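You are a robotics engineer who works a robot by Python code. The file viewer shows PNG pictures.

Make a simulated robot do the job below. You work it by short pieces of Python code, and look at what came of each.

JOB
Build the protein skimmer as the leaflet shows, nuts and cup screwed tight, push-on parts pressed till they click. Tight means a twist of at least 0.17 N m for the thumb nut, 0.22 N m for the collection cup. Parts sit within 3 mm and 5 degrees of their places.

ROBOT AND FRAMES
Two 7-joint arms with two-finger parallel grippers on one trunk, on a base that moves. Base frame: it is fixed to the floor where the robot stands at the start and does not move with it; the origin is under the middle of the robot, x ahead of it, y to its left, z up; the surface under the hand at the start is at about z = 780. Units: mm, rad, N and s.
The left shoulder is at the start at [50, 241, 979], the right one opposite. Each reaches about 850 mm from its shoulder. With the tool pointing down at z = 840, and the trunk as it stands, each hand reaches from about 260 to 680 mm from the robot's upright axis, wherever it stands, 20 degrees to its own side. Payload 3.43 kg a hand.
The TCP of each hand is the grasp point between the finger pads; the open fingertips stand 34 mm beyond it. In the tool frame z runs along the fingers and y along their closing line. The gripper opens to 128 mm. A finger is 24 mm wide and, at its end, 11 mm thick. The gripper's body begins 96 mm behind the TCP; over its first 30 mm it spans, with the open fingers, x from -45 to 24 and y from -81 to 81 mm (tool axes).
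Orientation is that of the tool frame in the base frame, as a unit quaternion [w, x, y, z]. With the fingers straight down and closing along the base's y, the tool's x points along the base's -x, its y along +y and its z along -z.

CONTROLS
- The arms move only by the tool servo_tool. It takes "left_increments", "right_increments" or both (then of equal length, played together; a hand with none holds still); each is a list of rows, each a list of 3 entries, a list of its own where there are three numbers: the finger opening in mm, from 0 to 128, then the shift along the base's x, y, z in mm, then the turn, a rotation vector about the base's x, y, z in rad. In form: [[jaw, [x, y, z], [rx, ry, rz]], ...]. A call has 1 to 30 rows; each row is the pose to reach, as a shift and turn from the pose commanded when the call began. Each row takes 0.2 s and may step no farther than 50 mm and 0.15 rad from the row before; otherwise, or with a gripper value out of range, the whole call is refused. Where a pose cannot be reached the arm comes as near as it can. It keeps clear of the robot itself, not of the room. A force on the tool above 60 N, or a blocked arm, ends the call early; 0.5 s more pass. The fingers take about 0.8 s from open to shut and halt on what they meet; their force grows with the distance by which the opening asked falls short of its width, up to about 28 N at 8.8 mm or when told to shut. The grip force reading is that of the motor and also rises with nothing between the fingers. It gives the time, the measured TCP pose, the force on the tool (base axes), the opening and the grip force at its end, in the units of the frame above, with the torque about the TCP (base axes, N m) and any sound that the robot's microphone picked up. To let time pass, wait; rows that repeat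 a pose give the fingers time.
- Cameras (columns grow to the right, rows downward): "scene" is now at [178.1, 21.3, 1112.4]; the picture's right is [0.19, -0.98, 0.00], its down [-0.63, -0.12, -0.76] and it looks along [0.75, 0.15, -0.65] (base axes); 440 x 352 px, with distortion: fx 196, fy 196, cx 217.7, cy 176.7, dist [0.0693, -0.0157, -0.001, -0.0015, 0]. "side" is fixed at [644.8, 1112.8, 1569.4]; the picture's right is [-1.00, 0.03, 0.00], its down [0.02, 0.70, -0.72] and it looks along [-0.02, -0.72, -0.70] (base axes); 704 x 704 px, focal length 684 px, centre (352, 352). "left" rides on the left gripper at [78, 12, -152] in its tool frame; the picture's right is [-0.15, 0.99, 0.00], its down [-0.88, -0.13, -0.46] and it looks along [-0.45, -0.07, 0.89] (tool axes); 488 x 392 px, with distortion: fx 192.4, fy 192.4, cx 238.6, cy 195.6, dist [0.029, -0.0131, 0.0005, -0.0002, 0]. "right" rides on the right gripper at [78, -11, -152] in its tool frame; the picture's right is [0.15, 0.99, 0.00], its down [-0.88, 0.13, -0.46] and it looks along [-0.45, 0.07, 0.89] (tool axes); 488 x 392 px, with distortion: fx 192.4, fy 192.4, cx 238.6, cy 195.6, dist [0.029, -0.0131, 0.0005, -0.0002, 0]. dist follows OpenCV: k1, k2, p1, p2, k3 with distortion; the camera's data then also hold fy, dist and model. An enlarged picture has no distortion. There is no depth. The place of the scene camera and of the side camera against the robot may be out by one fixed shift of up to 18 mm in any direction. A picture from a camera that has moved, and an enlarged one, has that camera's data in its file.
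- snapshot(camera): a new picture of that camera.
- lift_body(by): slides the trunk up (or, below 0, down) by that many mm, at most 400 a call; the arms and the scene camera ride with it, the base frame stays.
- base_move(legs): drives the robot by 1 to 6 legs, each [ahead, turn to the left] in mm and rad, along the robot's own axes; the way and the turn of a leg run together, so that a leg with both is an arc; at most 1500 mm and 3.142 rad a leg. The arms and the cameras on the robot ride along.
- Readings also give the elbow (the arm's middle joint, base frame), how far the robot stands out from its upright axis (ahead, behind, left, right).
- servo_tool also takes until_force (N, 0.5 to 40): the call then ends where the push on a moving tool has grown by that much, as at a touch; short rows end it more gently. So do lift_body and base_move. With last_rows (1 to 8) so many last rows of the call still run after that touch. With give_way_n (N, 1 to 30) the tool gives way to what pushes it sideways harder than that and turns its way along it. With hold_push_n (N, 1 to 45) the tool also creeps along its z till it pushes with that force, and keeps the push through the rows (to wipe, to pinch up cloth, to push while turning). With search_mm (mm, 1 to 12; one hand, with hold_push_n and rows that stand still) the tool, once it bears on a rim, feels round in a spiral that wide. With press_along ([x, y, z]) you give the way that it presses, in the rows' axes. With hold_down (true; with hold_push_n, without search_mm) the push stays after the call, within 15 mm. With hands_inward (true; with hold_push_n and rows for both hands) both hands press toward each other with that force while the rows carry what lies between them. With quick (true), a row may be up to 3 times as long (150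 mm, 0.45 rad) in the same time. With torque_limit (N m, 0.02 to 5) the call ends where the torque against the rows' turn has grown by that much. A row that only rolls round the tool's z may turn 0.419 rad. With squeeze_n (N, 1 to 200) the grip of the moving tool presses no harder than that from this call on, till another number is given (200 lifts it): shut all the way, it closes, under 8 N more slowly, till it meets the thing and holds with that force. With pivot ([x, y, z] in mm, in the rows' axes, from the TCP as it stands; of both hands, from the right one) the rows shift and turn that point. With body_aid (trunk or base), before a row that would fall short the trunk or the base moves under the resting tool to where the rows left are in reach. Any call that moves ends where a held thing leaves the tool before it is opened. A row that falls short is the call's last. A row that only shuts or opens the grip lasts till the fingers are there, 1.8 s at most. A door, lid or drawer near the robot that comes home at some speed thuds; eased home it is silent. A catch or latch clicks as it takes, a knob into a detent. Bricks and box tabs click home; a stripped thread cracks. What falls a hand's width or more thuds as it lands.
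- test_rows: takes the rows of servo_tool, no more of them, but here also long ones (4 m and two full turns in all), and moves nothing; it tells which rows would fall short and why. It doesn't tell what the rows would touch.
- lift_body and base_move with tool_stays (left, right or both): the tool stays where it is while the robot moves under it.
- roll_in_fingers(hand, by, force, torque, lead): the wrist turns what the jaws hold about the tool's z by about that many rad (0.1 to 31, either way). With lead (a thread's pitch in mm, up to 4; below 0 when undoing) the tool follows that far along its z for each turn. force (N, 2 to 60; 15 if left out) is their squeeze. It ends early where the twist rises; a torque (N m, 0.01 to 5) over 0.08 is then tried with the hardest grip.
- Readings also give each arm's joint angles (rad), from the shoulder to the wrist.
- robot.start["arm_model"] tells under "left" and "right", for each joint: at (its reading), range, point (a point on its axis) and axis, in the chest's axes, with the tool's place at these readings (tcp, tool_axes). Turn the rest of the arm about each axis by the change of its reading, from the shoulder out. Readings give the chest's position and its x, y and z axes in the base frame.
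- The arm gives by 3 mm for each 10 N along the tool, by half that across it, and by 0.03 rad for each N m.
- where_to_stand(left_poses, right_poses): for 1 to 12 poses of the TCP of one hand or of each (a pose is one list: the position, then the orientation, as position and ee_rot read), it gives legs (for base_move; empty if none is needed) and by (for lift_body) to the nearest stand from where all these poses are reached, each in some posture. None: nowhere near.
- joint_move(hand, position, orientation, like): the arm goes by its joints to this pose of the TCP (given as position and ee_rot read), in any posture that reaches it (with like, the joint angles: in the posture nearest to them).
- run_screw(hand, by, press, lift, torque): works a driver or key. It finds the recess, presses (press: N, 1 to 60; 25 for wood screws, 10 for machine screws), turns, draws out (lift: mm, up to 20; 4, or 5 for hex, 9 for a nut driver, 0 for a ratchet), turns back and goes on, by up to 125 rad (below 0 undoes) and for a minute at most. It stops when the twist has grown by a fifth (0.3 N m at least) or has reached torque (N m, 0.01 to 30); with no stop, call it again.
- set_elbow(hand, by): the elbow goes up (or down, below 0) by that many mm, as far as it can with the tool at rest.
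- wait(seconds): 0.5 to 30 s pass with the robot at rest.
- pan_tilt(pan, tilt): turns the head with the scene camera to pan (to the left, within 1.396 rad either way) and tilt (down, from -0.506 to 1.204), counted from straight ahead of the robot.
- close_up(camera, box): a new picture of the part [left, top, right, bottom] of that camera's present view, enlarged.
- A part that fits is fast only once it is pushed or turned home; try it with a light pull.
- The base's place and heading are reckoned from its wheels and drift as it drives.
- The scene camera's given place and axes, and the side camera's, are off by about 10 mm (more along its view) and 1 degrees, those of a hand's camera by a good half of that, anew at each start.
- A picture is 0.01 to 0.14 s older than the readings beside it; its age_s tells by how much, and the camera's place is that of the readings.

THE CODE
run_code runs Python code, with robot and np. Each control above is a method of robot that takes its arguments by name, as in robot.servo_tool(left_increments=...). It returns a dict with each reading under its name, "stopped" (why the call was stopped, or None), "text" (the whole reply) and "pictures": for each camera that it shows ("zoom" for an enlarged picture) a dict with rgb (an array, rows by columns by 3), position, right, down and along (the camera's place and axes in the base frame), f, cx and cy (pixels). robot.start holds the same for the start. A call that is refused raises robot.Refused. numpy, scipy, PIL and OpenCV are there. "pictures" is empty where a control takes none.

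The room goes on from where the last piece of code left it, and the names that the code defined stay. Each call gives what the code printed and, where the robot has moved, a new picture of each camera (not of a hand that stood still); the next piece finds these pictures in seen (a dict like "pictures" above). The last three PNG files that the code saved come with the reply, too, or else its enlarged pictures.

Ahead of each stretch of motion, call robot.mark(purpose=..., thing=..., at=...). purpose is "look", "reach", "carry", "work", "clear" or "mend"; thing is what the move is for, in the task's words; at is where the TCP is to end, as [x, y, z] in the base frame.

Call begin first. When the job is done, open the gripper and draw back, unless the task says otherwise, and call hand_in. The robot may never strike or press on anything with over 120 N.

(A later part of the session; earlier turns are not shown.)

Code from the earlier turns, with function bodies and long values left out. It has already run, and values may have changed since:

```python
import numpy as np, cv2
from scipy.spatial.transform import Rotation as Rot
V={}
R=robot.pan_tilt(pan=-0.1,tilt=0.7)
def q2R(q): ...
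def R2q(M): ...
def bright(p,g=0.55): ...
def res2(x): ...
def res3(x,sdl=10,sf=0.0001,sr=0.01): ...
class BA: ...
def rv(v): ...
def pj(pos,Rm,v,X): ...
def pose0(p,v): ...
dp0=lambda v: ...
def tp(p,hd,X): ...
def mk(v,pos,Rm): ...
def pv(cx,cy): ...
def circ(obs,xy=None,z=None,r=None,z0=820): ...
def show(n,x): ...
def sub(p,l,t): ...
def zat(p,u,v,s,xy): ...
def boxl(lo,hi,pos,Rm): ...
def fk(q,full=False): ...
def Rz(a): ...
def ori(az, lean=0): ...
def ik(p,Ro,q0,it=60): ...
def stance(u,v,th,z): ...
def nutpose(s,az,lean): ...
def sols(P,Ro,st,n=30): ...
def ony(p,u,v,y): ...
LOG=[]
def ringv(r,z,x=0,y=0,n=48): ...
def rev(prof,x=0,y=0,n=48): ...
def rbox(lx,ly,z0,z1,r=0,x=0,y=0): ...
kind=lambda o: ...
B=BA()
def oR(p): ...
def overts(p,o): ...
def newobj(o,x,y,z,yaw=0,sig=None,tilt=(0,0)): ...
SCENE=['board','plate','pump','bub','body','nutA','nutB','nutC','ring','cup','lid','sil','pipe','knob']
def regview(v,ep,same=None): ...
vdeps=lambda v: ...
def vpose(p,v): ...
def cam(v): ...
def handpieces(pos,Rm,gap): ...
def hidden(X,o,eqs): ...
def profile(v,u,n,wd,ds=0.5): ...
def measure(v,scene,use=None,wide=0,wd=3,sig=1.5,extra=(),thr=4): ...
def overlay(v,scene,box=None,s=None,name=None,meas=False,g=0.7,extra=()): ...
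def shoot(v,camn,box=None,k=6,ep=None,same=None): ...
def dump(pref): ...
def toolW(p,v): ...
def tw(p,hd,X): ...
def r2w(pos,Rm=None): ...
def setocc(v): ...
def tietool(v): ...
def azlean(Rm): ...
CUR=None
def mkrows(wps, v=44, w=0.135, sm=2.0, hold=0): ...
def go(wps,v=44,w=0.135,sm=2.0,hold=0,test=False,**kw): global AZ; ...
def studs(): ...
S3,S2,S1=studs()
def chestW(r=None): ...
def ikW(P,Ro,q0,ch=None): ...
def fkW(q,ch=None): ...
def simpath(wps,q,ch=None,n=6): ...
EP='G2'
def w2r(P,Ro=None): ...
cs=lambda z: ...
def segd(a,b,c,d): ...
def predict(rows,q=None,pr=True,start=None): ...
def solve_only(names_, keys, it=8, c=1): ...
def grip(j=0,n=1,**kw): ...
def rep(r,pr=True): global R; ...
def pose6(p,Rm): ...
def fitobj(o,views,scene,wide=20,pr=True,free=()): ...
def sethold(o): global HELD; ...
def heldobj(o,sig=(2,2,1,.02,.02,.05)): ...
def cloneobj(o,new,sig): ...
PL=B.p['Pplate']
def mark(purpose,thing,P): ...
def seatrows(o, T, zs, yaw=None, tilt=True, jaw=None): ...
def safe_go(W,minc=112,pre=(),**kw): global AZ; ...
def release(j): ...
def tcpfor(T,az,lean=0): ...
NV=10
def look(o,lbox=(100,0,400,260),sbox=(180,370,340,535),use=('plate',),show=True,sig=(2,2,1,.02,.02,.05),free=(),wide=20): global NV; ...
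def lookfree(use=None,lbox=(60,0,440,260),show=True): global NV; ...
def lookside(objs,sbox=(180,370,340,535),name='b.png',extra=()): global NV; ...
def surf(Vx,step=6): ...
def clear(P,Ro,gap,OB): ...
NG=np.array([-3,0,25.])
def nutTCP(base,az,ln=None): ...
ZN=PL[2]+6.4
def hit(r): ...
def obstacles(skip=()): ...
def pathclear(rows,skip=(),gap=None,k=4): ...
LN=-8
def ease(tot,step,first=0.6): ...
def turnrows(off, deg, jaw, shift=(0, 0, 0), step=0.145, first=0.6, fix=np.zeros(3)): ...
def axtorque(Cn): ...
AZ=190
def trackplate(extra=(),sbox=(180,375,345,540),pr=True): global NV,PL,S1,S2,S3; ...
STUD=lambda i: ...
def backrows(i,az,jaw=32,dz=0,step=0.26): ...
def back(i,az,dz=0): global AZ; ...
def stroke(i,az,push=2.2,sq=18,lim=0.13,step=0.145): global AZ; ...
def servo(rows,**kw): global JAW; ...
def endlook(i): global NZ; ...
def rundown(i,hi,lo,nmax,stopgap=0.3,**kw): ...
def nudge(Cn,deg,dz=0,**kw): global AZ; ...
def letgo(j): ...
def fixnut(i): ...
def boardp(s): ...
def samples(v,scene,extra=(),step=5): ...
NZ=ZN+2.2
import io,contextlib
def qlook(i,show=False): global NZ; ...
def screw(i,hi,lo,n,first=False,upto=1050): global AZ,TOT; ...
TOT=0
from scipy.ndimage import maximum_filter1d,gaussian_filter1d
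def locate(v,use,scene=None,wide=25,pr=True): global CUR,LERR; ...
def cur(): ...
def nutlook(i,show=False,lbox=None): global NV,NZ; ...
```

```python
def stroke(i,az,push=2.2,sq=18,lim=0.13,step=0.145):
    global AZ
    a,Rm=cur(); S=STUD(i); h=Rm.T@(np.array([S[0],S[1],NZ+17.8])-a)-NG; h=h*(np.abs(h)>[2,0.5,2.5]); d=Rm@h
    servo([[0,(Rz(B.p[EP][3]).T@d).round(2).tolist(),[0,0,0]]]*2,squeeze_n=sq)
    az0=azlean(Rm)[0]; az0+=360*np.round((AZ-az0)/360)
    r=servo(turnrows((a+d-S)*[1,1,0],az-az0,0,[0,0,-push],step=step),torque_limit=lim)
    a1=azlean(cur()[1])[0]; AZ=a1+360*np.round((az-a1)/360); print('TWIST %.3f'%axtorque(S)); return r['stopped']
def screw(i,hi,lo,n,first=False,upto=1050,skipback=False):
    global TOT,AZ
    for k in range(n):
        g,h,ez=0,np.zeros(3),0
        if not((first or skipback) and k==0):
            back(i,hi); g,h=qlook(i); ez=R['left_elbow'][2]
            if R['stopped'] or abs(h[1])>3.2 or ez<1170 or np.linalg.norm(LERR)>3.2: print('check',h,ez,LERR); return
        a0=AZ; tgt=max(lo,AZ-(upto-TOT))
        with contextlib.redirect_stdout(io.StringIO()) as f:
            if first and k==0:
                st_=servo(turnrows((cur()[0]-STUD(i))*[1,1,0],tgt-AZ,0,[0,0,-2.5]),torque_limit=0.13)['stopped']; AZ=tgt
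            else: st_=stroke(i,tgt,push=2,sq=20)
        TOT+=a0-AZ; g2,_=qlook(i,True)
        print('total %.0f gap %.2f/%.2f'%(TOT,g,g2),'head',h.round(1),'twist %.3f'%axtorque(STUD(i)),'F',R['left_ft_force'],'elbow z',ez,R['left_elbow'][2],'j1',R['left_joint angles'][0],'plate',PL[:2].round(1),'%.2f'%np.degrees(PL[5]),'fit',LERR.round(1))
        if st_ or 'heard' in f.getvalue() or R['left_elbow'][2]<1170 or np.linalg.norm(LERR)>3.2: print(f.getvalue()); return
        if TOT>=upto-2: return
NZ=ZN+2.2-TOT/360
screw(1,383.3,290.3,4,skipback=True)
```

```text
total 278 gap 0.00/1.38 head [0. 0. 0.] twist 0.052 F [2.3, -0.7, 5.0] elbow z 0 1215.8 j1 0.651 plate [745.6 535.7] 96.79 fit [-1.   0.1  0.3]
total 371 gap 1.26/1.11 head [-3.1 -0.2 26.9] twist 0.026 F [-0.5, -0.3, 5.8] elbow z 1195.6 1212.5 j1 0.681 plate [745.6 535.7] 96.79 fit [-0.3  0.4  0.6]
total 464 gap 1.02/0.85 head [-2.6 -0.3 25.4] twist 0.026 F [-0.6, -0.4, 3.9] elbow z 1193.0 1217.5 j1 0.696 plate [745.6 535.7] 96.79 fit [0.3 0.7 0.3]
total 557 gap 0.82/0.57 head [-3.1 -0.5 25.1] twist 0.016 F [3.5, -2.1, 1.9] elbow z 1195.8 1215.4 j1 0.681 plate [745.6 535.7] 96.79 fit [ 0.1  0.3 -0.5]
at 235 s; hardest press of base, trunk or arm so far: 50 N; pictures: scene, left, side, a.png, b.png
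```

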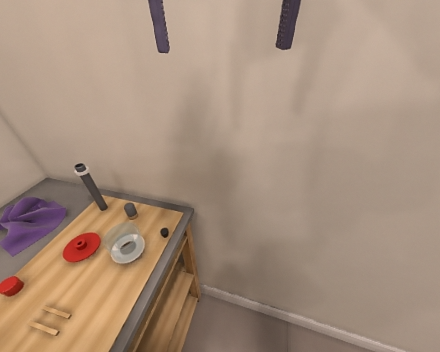

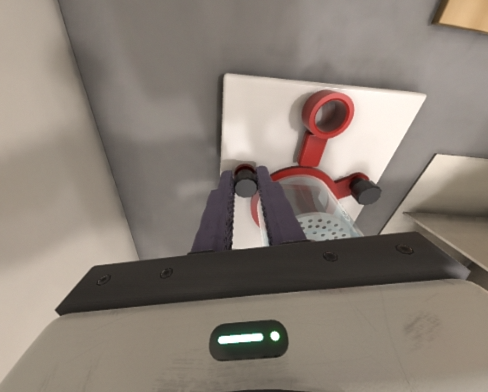

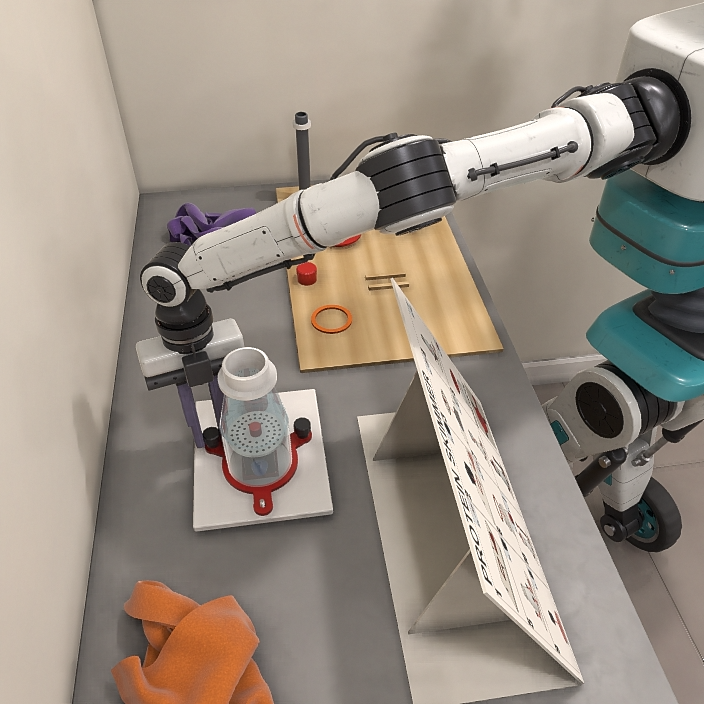

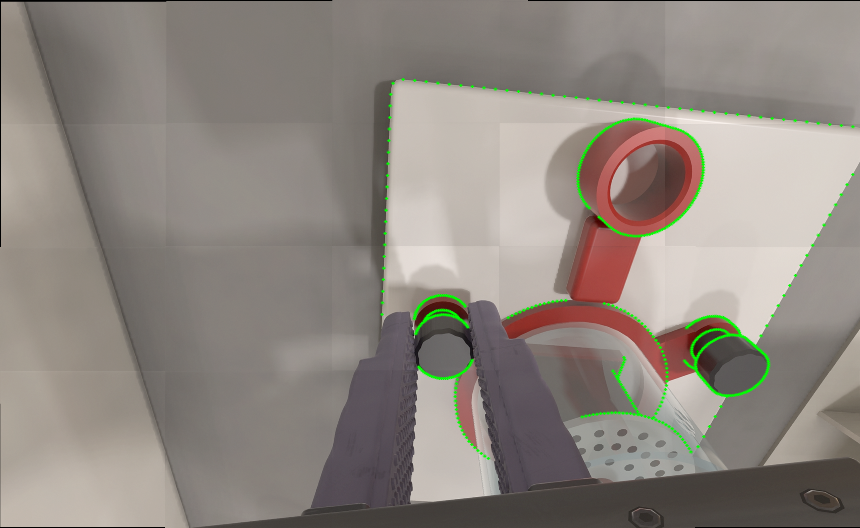

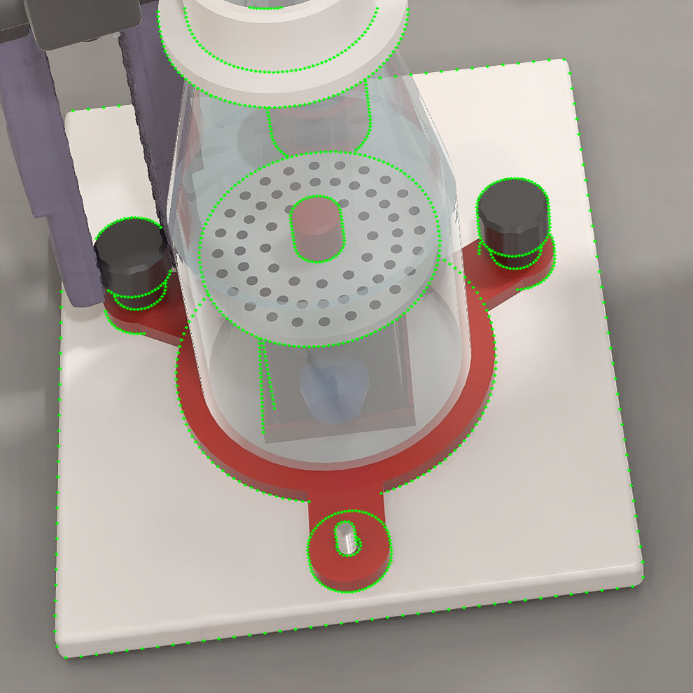

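```python
screw(1,383.3,290.3,5)
```

```text
total 650 gap 0.76/0.31 head [-3.4 -1.6 25.5] twist 0.015 F [-0.1, -1.8, 3.4] elbow z 1190.7 1213.3 j1 0.695 plate [745.6 535.7] 96.79 fit [0.5 1.4 0.6]
total 744 gap 0.59/0.08 head [-2.4  0.1 25.7] twist 0.037 F [-0.4, -0.2, 3.6] elbow z 1195.3 1219.2 j1 0.695 plate [745.6 535.7] 96.79 fit [-0.3  1.   0.2]
total 837 gap 0.36/-0.20 head [-3.5 -0.8 25.1] twist -0.017 F [-0.4, -1.8, 4.0] elbow z 1193.8 1217.2 j1 0.654 plate [745.6 535.7] 96.79 fit [0.4 0.8 1.1]
total 930 gap -0.12/-0.44 head [-1.6 -1.7 26.6] twist 0.026 F [-1.6, -3.4, 5.9] elbow z 1195.0 1216.2 j1 0.653 plate [745.6 535.7] 96.79 fit [0.1 0.4 0.9]
total 1023 gap -0.15/-0.70 head [-2.7  0.6 26.3] twist -0.024 F [-0.3, -1.2, 4.6] elbow z 1193.6 1218.5 j1 0.644 plate [745.6 535.7] 96.78 fit [-0.1 -0.3 -0.1]
at 268 s; hardest press of base, trunk or arm so far: 50 N; pictures: scene, side, a.png, b.png
```

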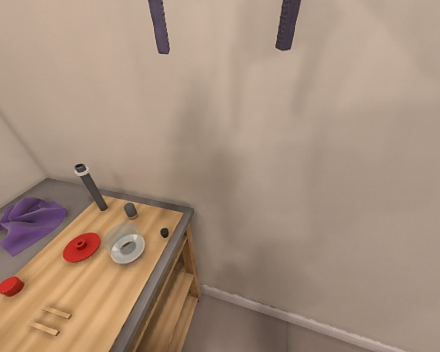

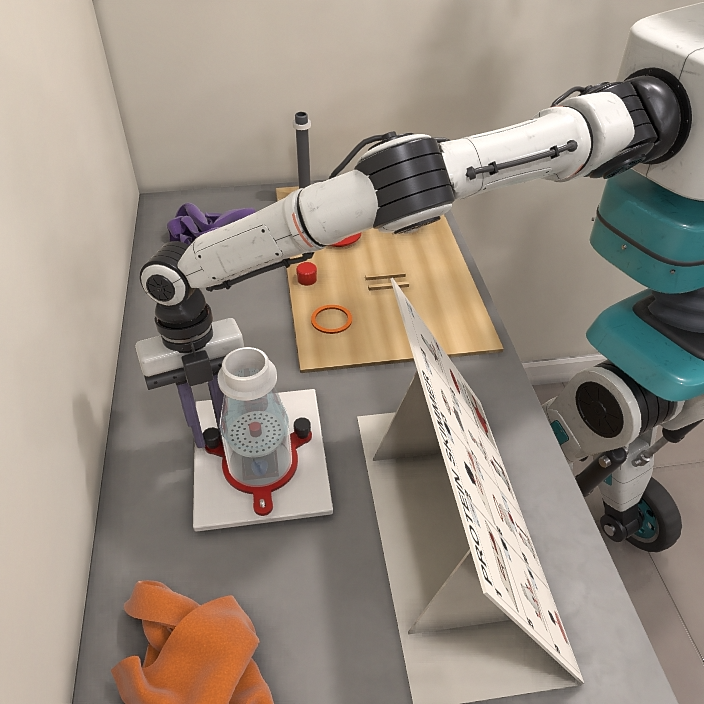

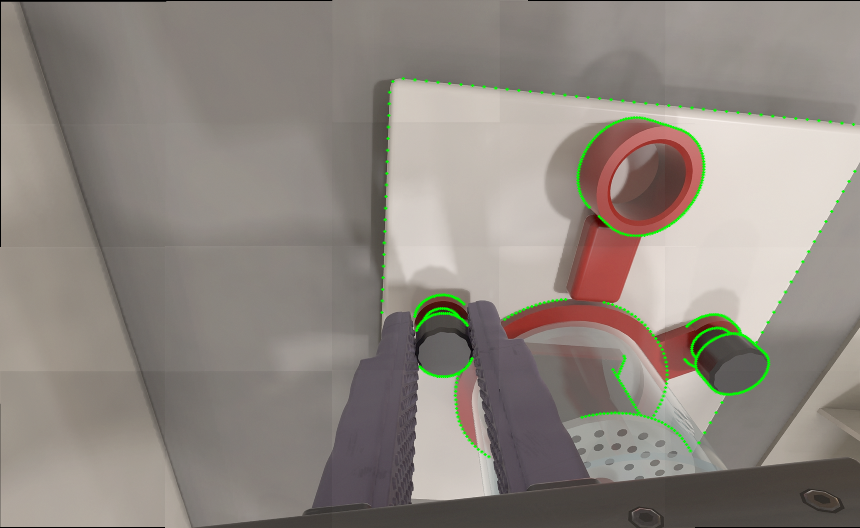

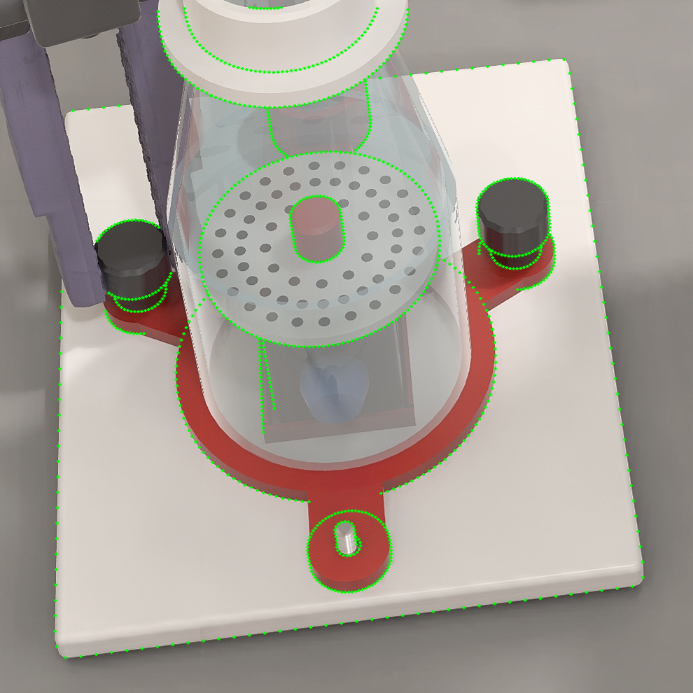

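```python
def finish(i,hi,lo,first_deg):
    global TOT
    back(i,hi); g,h=qlook(i); print('head',h,LERR); assert abs(h[1])<3.2 and not R['stopped']
    a0=AZ; st_=stroke(i,AZ-first_deg,push=3.2,sq=24,lim=0.2,step=0.09); tq=axtorque(STUD(i))
    for k in range(6):
        if tq>=0.24: break
        d=float(np.clip((0.275-max(tq,0.12))/0.0068,5,18)) if not st_ else 3; st_=None
        if AZ-d<lo-3: print('stroke used up'); break
        tq=nudge(STUD(i),-d)
    TOT+=a0-AZ; print('total',TOT,qlook(i,True),PL[:2],np.degrees(PL[5]))
mark('work','thumb nut 2: tighten',cur()[0])
finish(1,383.3,290.3,56)
```

```text
head [-2.35 -2.2  25.68] [ 0.13 -0.06 -0.42]
TWIST 0.052
  az -50.2 twist 0.226 F [-2.5, -3.5, 8.1] T [-0.01, 0.03, 0.25] grip 21.6
  az -57.5 twist 0.262 F [-2.1, -3.0, 5.8] T [-0.07, 0.1, 0.28] grip 22.1
total 1104.2607127711672 (np.float64(-0.862620277412816), array([-1.71, -0.03, 25.56])) [745.59 535.74] 96.78247543261793
at 278 s; hardest press of base, trunk or arm so far: 50 N; pictures: scene, left, side, a.png, b.png
```

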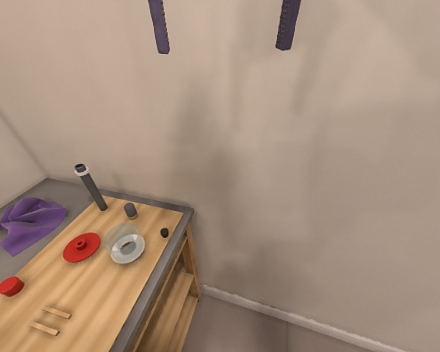

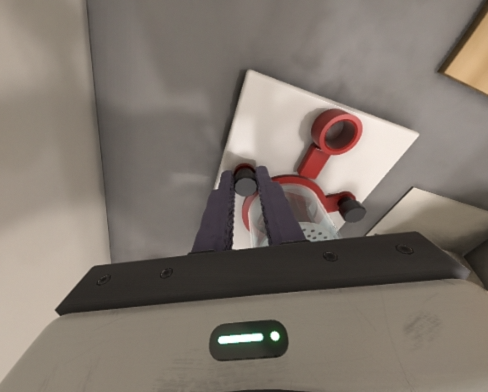

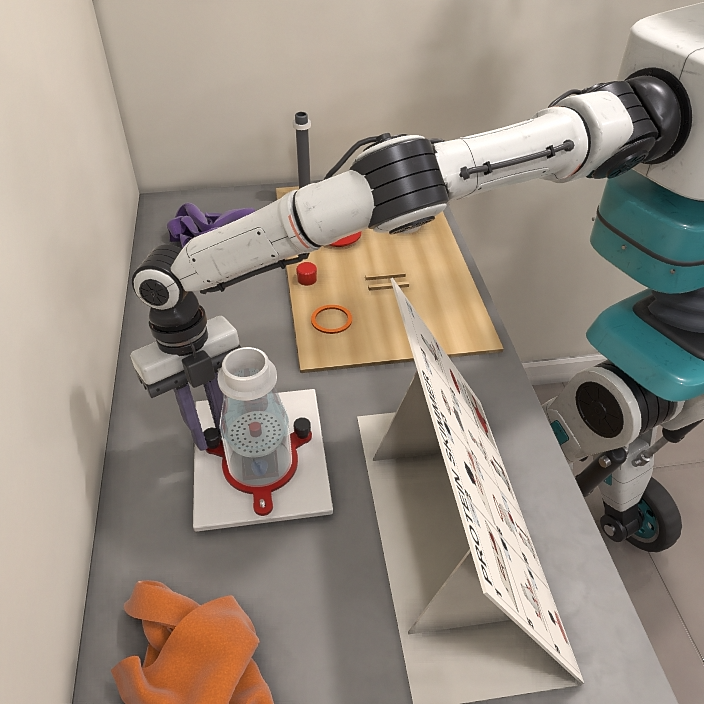

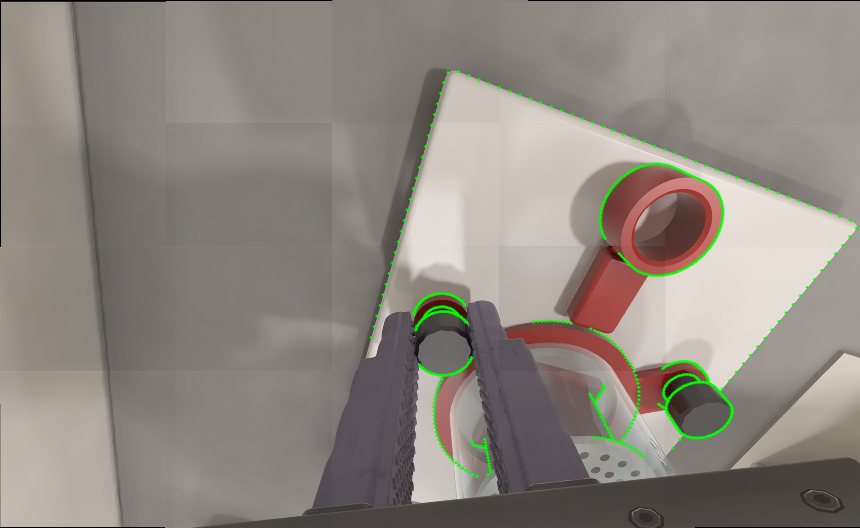

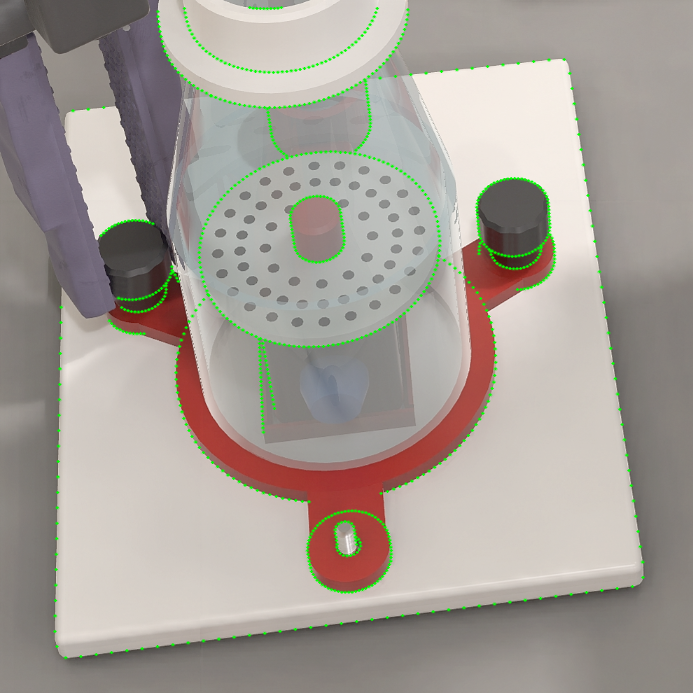

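```python
QUIET=False
mark('clear','thumb nut 2',cur()[0]+[5,-20,40]); letgo(33); fixnut(1)
a=cur()[0]; T,_=nutTCP(B.p['PnutA'][:3],385)
W=[(a+[3,-5,28],None,LN,34,.3),(a+[10,-70,90],308,LN,42),([680,200,1020],335,LN,42),([450,-115,985],380,LN,42),(T+[2,3,90],385,LN,42),(T+[0,0,32],None,None,42,.6)]
rows=mkrows(W)[0]; pathclear(rows[1:],k=6); q=predict(rows)
```

```text
t 278.9 W [816.3, 499.6, 843.4] az -58.1 lean -8.3 roll 0.2 F [-0.1, 0.1, 0.0] T [0.01, 0.03, 0.0] gap 33.4 0.1
   q [0.538, 1.709, -1.299, 0.956, -1.089, 1.161, -0.792] elbow [567.1, 512.2, 1213.3] chest z 1190.5
gaps [(('f', 'nut_1'), (4.4, 0)), (('f', 'body_f'), (9.9, 0)), (('box', 'body_f'), (10.9, 0)), (('f', 'nutA'), (17.8, 24)), (('f', 'plate'), (18.4, 0)), (('f', 'bub_f'), (19.3, 0))]
2 [820. 491. 872.] [ 0.55  1.75 -1.23  0.99 -1.14  1.23 -0.75] 0.1 [ 565.  505. 1226.] 167
5 [811. 406. 942.] [ 0.59  1.76 -0.91  1.16 -1.35  1.49 -0.35] 0.0 [ 565.  505. 1234.] 185
8 [746. 302. 982.] [ 0.62  1.74 -0.7   1.5  -1.4   1.65  0.24] 0.0 [ 567.  502. 1231.] 182
11 [ 680.  198. 1016.] [ 0.76  1.43 -0.49  1.66 -1.54  1.96  0.83] 0.0 [ 593.  449. 1166.] 121
14 [ 605.   94. 1009.] [ 1.04  1.15 -0.72  1.74 -1.58  1.98  1.42] 0.3 [ 607.  367. 1134.] 121
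17 [529.  -9. 998.] [ 1.14  0.82 -0.82  1.68 -1.7   1.97  1.9 ] 0.3 [ 592.  266. 1110.] 182
20 [ 457. -109.  978.] [ 1.2   0.49 -0.93  1.47 -1.85  1.89  2.23] 0.2 [ 548.  175. 1101.] 249
23 [ 436. -145.  889.] [ 1.1   0.39 -1.01  1.32 -1.99  1.7   2.27] 0.1 [ 521.  160. 1067.] 257
25 [ 436. -146.  864.] [ 1.07  0.38 -1.03  1.29 -2.01  1.65  2.25] 0.0 [ 516.  162. 1058.] 256
predicted q [ 1.07  0.38 -1.03  1.29 -2.01  1.65  2.25] elbow(robot frame) [ 522.  172. 1057.] nearest to leaflet (114, 13, array([ 605.,  398., 1144.]))
at 279 s; hardest press of base, trunk or arm so far: 50 N; pictures: scene, left, side
```

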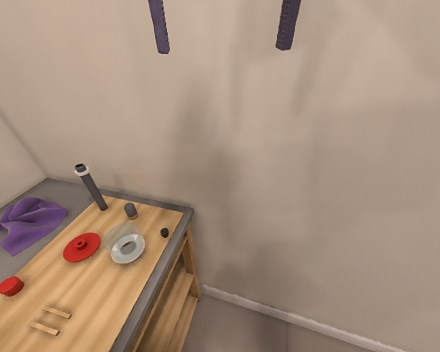

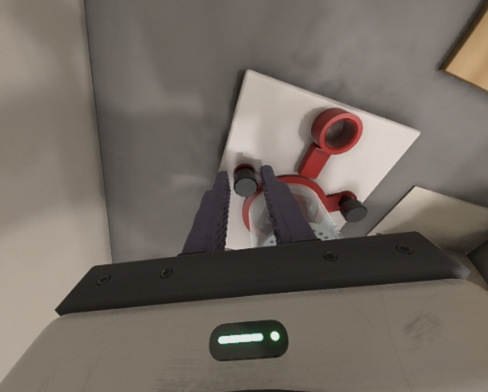

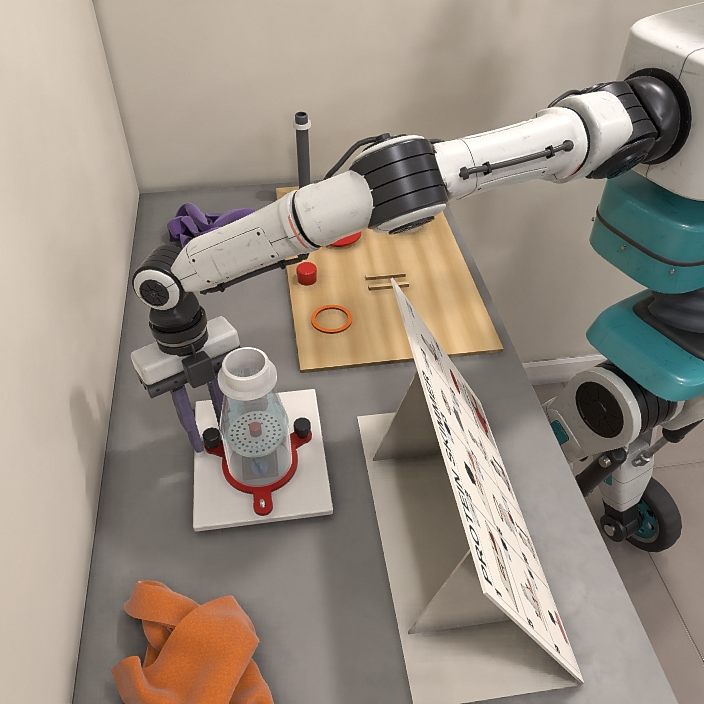

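```python
mark('reach','thumb nut 3',T)
W=[(a+[3,-5,28],None,LN,34,.3),(a+[10,-70,90],308,LN,42),([680,200,1032],335,LN,42),([450,-115,990],380,LN,42),(T+[2,3,90],385,LN,42),(T+[0,0,32],None,None,42,.6)]
safe_go(W,hold=1)
BOARD=lambda:[o for o in SCENE if o in('board','nutA','ring','cup','lid','sil','pipe','knob')]
lookfree(use=BOARD()); trackplate(); overlay('s%d'%NV,SCENE,name='b.png',s=0.7)
```

```text
27 rows; leaflet distance 122 ik 1.7 pred q [ 1.09  0.39 -1.07  1.29 -1.98  1.63  2.26] every row is in reach
t 284.5 W [434.2, -146.5, 860.9] az 24.9 lean -7.9 roll 0.1 F [-0.4, 0.9, 0.8] T [0.02, 0.02, 0.01] gap 40.4 0.2
   q [1.22, 0.436, -1.307, 1.288, -1.803, 1.494, 2.302] elbow [538.6, 171.1, 1097.8] chest z 1190.8
l79 tool [ 434.08 -145.97  860.4 ] az 24.91 lean -7.76 roll -0.11 minus expected [-0.95 -2.16  0.2 ] [ 0.22 -0.05 -0.02] [(1.3, ('l79', 'sil')), (0.9, ('l79', 'nutA')), (0.6, ('l79', 'cup')), (0.5, ('l79', 'board'))]
plate [745.59 535.75] 96.79 moved [-0.    0.01] 0.00 body off [-0.4   0.37]
at 285 s; hardest press of base, trunk or arm so far: 50 N; pictures: scene, left, side, a.png, b.png
```

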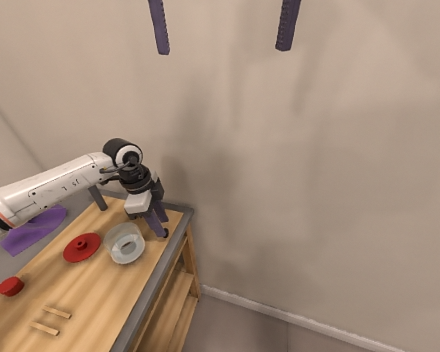

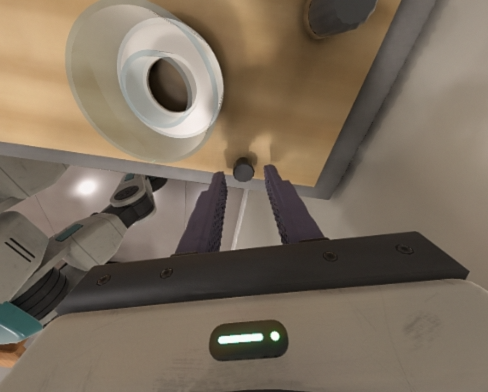

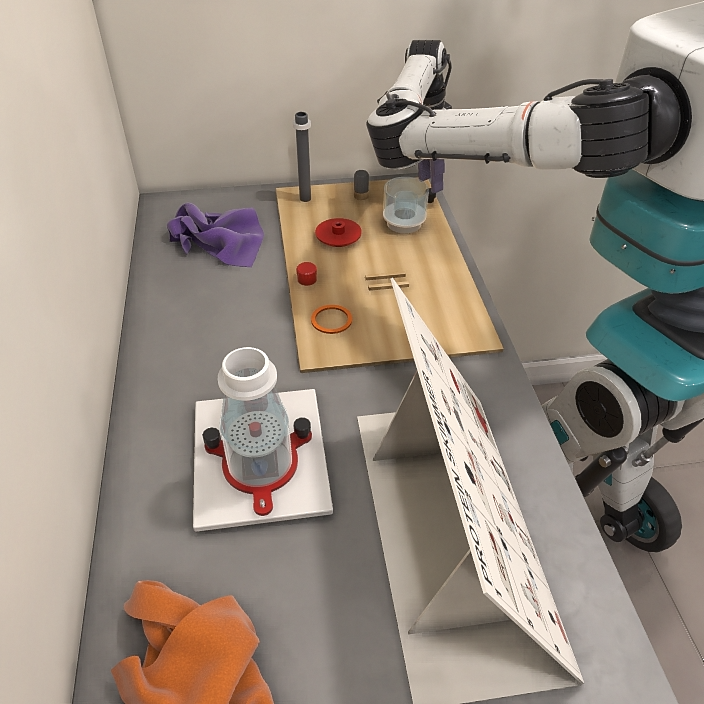

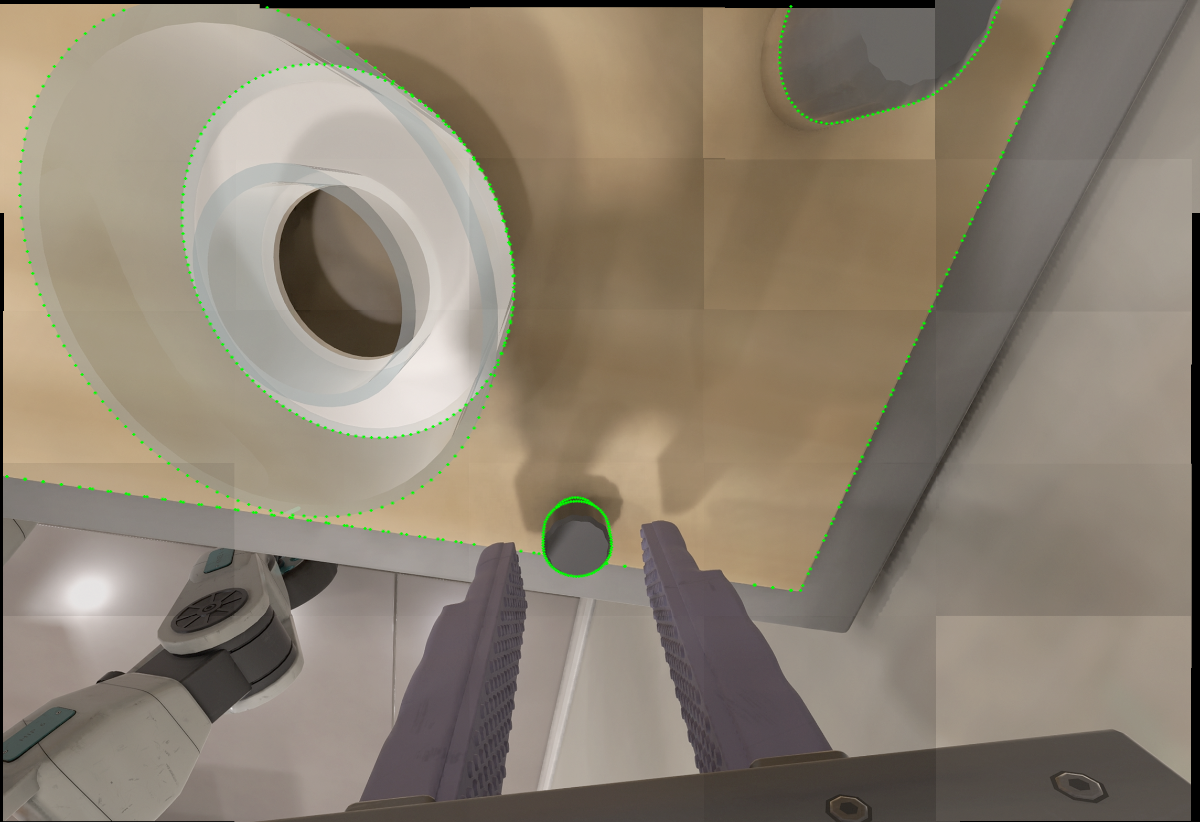

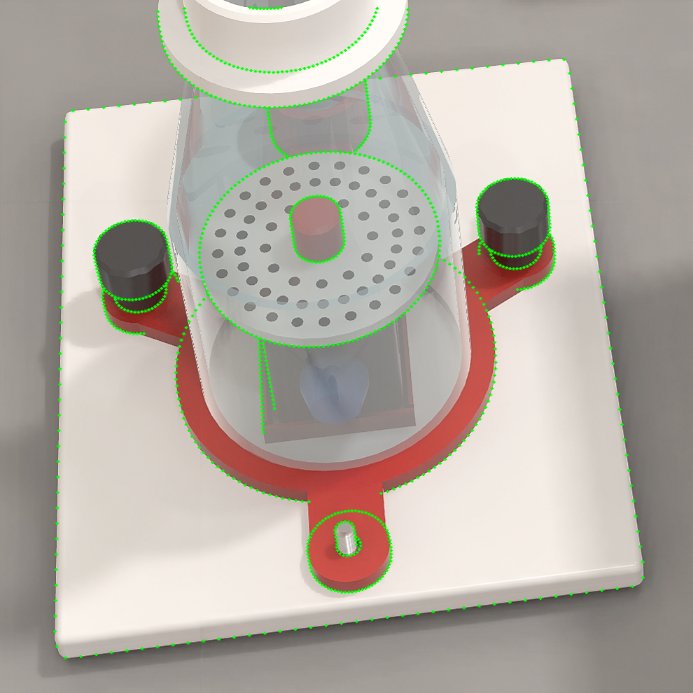

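```python
go([(T+[0,0,18],385,LN,39),(T,None,None,36)],v=15)
grip(0,2,squeeze_n=18)
SCENE.remove('nutA')
l=lookfree(use=BOARD(),show=False)
fitobj(cloneobj('nutA','nut_h',[3,3,.3,.003,.003,1e-4]),[l],SCENE); sethold('nut_h'); overlay(l,SCENE+['nut_h'],name='a.png',s=0.4)
A0=360+141.5
T=tcpfor([S3[0],S3[1],817],A0,LN)+[-0.5,2.5,0]
W=[(cur()[0]+[0,0,100],None,None,0,.8),([490,-40,1010],392,LN,0),([650,260,1045],430,LN,0),([690,540,1068],478,LN,0),(T+[-12,42,150],A0-6,LN,0),(T+[-2,8,20],A0,LN,0,.8),(T,None,None,0,.3)]
rows=mkrows(W,v=49,sm=1.6)[0]; print(len(rows)); pathclear(rows[1:],k=6); q=predict(rows)
q=predict(turnrows((T-S3)*[1,1,0],-90,0,[0,0,-15]),q)
```

```text
t 285.7 W [435.3, -142.8, 831.8] az 25.4 lean -7.9 roll 0.0 F [-0.4, 0.0, -0.2] T [-0.02, -0.02, 0.02] gap 36.1 0.0
   q [1.175, 0.436, -1.323, 1.272, -1.829, 1.44, 2.295] elbow [537.2, 171.4, 1085.0] chest z 1190.8
t 287.1 W [435.3, -142.8, 832.0] az 25.4 lean -7.9 roll 0.0 F [0.5, 0.0, 0.1] T [0.02, -0.01, 0.0] gap 23.3 16.0
   q [1.175, 0.438, -1.323, 1.274, -1.829, 1.44, 2.295] elbow [537.2, 171.4, 1085.0] chest z 1190.8
   >> left_mean force: [-0.05, 0.06, 0.15]
l81 tool [ 434.62 -142.26  831.9 ] az 25.44 lean -7.82 roll -0.01 minus expected [-1.24 -1.99  0.21] [ 0.08 -0.06  0.04] [(1.3, ('l81', 'sil')), (0.6, ('l81', 'cup')), (0.4, ('l81', 'board'))]
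nut_h [ 428.94 -145.    788.96] [ 0.03 -0.14  0.  ] sd [0.13 0.08 0.23] [(0.8, ('l81', 'nut_h'))]
in tool [-0.41  0.05 43.39] axis [-0.138, -0.001, -0.99]
28
gaps [(('box', 'body_f'), (11.1, 26)), (('palm', 'body_f'), (13.1, 26)), (('f', 'plate'), (14.7, 26)), (('f', 'body_f'), (15.5, 26)), (('f', 'bub_f'), (22.4, 26)), (('f', 'pump_f'), (24.6, 26))]
2 [ 438. -139.  917.] [ 1.3   0.47 -1.26  1.37 -1.75  1.59  2.36] 0.2 [ 546.  164. 1120.] 258
5 [ 487.  -47. 1002.] [ 1.36  0.8  -1.15  1.7  -1.6   1.75  2.5 ] 0.0 [ 596.  248. 1152.] 210
8 [ 555.   78. 1024.] [ 1.31  1.26 -1.04  1.97 -1.46  1.74  2.59] 0.0 [ 610.  390. 1172.] 141
11 [ 623.  207. 1039.] [ 1.27  1.74 -1.04  2.01 -1.33  1.66  2.48] 0.0 [ 558.  520. 1211.] 165
14 [ 663.  339. 1052.] [ 1.31  2.12 -1.13  1.95 -1.27  1.61  2.4 ] 0.0 [ 475.  599. 1237.] 205
17 [ 682.  473. 1063.] [ 1.35  2.37 -1.21  1.77 -1.27  1.63  2.38] 0.0 [ 405.  633. 1245.] 225
20 [ 708.  605. 1037.] [ 1.38  2.43 -1.36  1.44 -1.34  1.58  2.32] 0.0 [ 388.  639. 1237.] 210
23 [726. 641. 945.] [ 1.52  2.38 -1.63  1.3  -1.41  1.39  2.39] 0.2 [ 402.  638. 1201.] 147
26 [733. 618. 865.] [ 1.65  2.33 -1.86  1.31 -1.47  1.21  2.49] 0.0 [ 414.  633. 1171.] 93
27 [733. 616. 861.] [ 1.65  2.33 -1.88  1.31 -1.48  1.2   2.5 ] 0.0 [ 415.  633. 1169.] 90
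predicted q [ 1.65  2.33 -1.88  1.31 -1.48  1.2   2.5 ] elbow(robot frame) [ 412.  641. 1168.] nearest to leaflet (90, 27, array([ 415.,  633., 1169.]))
2 [736. 618. 846.] [ 1.72  2.28 -1.93  1.2  -1.44  1.24  2.06] 0.1 [ 429.  626. 1157.] 80
5 [739. 618. 846.] [ 1.75  2.23 -1.94  1.09 -1.42  1.32  1.6 ] 0.1 [ 446.  617. 1153.] 82
8 [743. 617. 846.] [ 1.78  2.16 -1.96  1.   -1.42  1.38  1.16] 0.0 [ 464.  607. 1151.] 85
11 [745. 615. 846.] [ 1.8   2.11 -1.99  0.95 -1.43  1.42  0.8 ] 0.0 [ 477.  598. 1152.] 88
predicted q [ 1.8   2.11 -1.99  0.95 -1.43  1.42  0.8 ] elbow(robot frame) [ 475.  608. 1151.] nearest to leaflet (80, 2, array([ 429.,  626., 1157.]))
at 287 s; hardest press of base, trunk or arm so far: 50 N; pictures: scene, left, side, a.png
```

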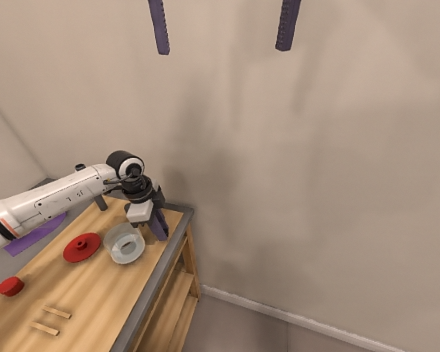

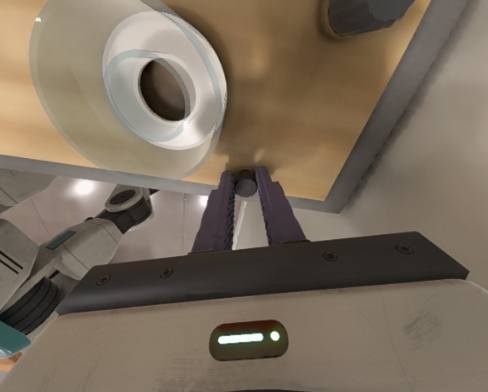

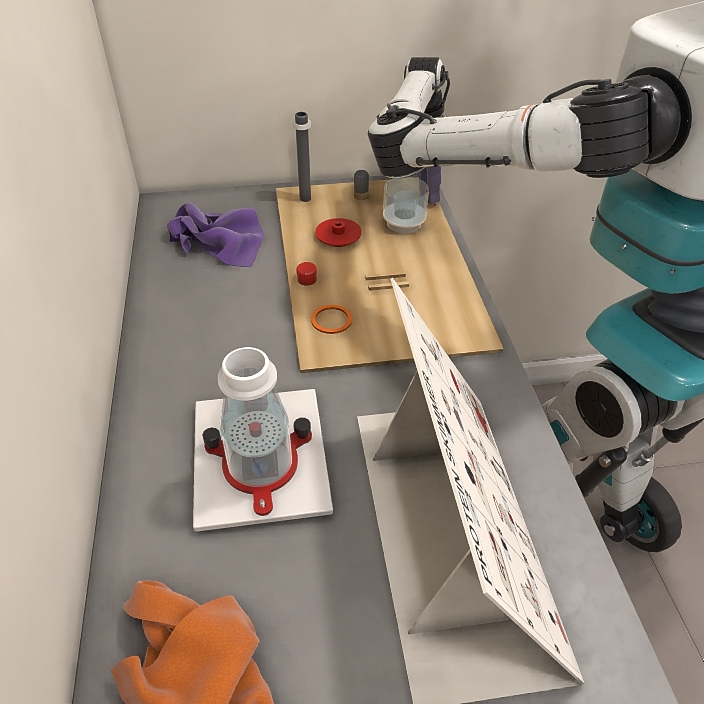

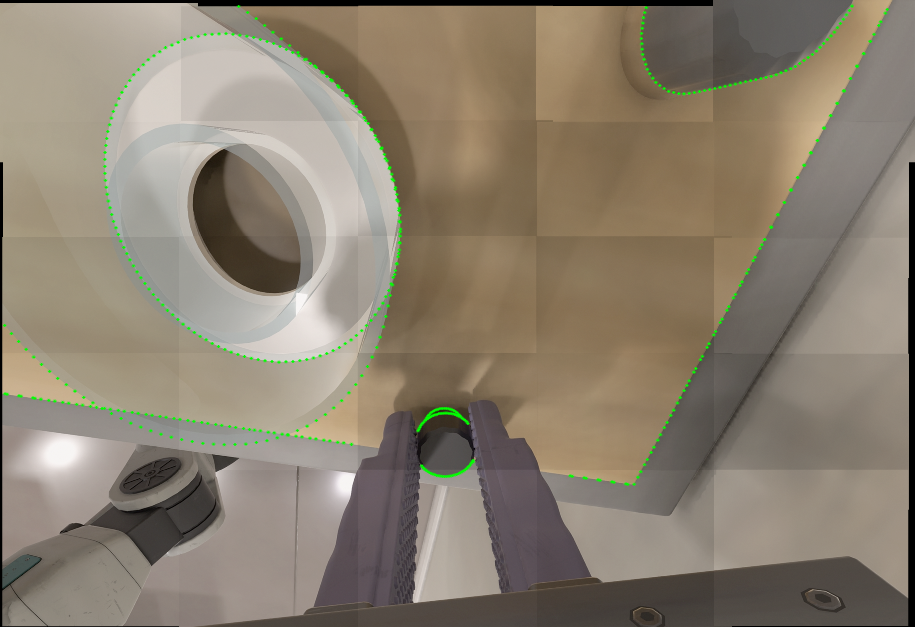

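```python
mark('carry','thumb nut 3',T-[0,0,13])
safe_go(W[:4]+[(T+[-12,42,175],A0-6,LN,0)],v=46)
W2=[(T+[-2,8,20],A0,LN,0,.8),(T,None,None,0,.3)]
q=predict(mkrows(W2)[0]); q=predict(turnrows((T-S3)*[1,1,0],-90,0,[0,0,-15]),q)
```

```text
25 rows; leaflet distance 139 ik 0.3 pred q [ 1.38  2.38 -1.38  1.21 -1.35  1.58  2.28] every row is in reach
t 292.6 W [719.5, 658.3, 1034.3] az 135.2 lean -8.4 roll 0.0 F [-0.3, -0.2, -0.9] T [0.0, 0.0, -0.02] gap 23.3 16.4
   q [1.379, 2.386, -1.381, 1.21, -1.347, 1.578, 2.272] elbow [397.8, 641.8, 1238.5] chest z 1190.5
2 [724. 645. 976.] [ 1.47  2.39 -1.54  1.29 -1.39  1.45  2.36] 0.2 [ 399.  639. 1213.] 168
5 [729. 624. 888.] [ 1.6   2.35 -1.79  1.33 -1.46  1.26  2.48] 0.1 [ 408.  636. 1180.] 108
8 [732. 614. 861.] [ 1.65  2.33 -1.88  1.32 -1.48  1.2   2.51] 0.0 [ 415.  633. 1170.] 90
predicted q [ 1.65  2.33 -1.88  1.32 -1.48  1.2   2.51] elbow(robot frame) [ 411.  642. 1169.] nearest to leaflet (90, 8, array([ 415.,  633., 1170.]))
2 [734. 616. 846.] [ 1.71  2.29 -1.93  1.22 -1.45  1.24  2.08] 0.1 [ 427.  627. 1157.] 80
5 [738. 616. 846.] [ 1.75  2.23 -1.94  1.11 -1.42  1.31  1.61] 0.1 [ 444.  618. 1153.] 82
8 [741. 615. 846.] [ 1.77  2.17 -1.96  1.02 -1.42  1.38  1.17] 0.0 [ 462.  608. 1152.] 85
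11 [744. 614. 846.] [ 1.79  2.12 -1.98  0.97 -1.43  1.42  0.81] 0.0 [ 475.  600. 1152.] 88
predicted q [ 1.79  2.12 -1.98  0.97 -1.43  1.42  0.81] elbow(robot frame) [ 473.  609. 1152.] nearest to leaflet (80, 2, array([ 427.,  627., 1157.]))
at 293 s; hardest press of base, trunk or arm so far: 50 N; pictures: scene, left, side
```

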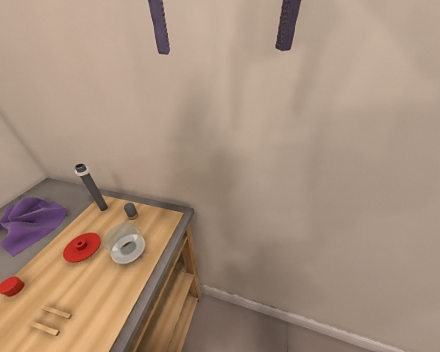

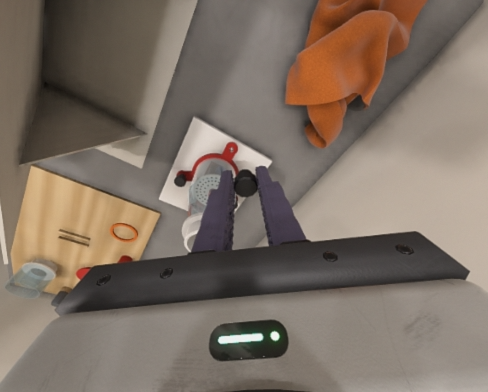

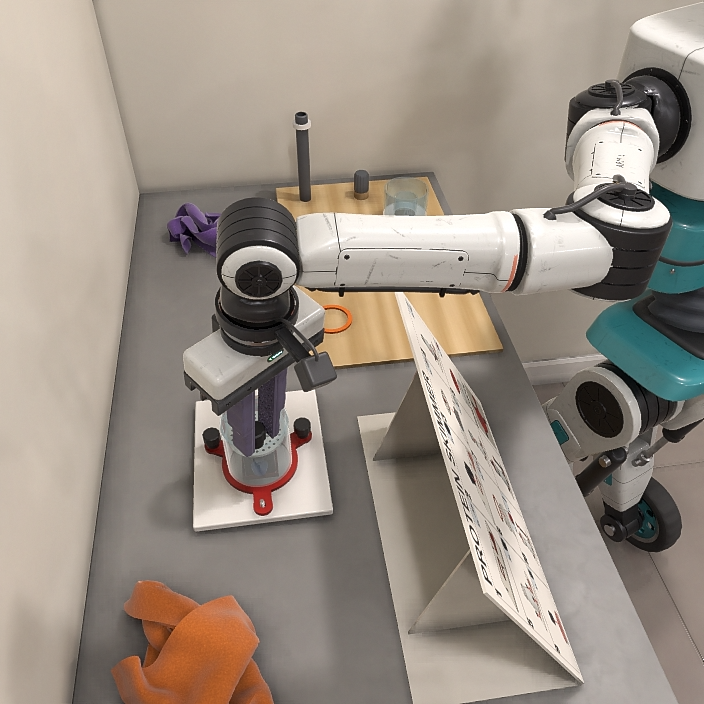

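```python
rep(robot.set_elbow(hand='left',by=60))
safe_go(W2,minc=112,hold=1)
NL=dict(sbox=[205,425,322,542],lbox=(60,40,420,260),use=('plate','body_f','nut_2','nut_1'),sig=(1.5,1.5,.5,.004,.004,1e-4),wide=10)
look('nut_h',**NL); print(S3)
q=predict(turnrows((T-S3)*[1,1,0],-90,0,[0,0,-15]))
```

```text
t 293.5 W [719.4, 658.0, 1034.4] az 135.2 lean -8.4 roll 0.1 F [0.3, 0.4, -0.1] T [0.03, 0.03, 0.01] gap 23.3 15.9
   q [1.093, 2.414, -1.501, 1.21, -1.031, 1.377, 2.192] elbow [399.4, 627.7, 1293.0] chest z 1190.0
10 rows; leaflet distance 140 ik 0.2 pred q [ 1.3   2.25 -1.93  1.32 -1.12  0.97  2.43] every row is in reach
t 295.7 W [733.3, 613.6, 862.1] az 141.8 lean -7.9 roll -0.2 F [1.0, -0.7, -0.5] T [-0.03, 0.0, 0.02] gap 23.3 16.1
   q [1.279, 2.232, -1.936, 1.306, -1.093, 0.956, 2.421] elbow [441.2, 624.4, 1237.4] chest z 1191.3
l82 tool [733.64 615.24 860.92] az 141.77 lean -8.00 roll -0.19 minus expected [ 0.17  0.04 -0.34] [-0.01 -0.07 -0.03] [(0.6, ('l82', 'nut_2')), (0.5, ('l82', 'body_f')), (0.3, ('l82', 'plate'))]
nut_h [738.64 611.11 817.85] [ -0.12   0.29 116.32] sd [0.08 0.09 0.17] [(0.9, ('l82', 'nut_h')), (0.7, ('s82', 'nut_h'))]
in tool [-0.44 -0.01 43.55] axis [-0.142, 0.001, -0.99]
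[736.83 609.4  795.08]
2 [736. 614. 847.] [ 1.4   2.19 -1.99  1.2  -1.1   1.03  2.01] 0.1 [ 452.  614. 1213.] 111
5 [740. 615. 847.] [ 1.47  2.15 -2.    1.09 -1.11  1.15  1.55] 0.1 [ 463.  609. 1199.] 110
8 [743. 614. 847.] [ 1.53  2.09 -2.02  1.   -1.14  1.24  1.13] 0.0 [ 477.  600. 1189.] 110
11 [746. 612. 847.] [ 1.56  2.05 -2.03  0.95 -1.18  1.3   0.78] 0.0 [ 488.  592. 1185.] 112
predicted q [ 1.56  2.05 -2.03  0.95 -1.18  1.3   0.78] elbow(robot frame) [ 486.  601. 1184.] nearest to leaflet (110, 3, array([ 455.,  613., 1207.]))
at 296 s; hardest press of base, trunk or arm so far: 50 N; pictures: scene, left, side, a.png, b.png
```

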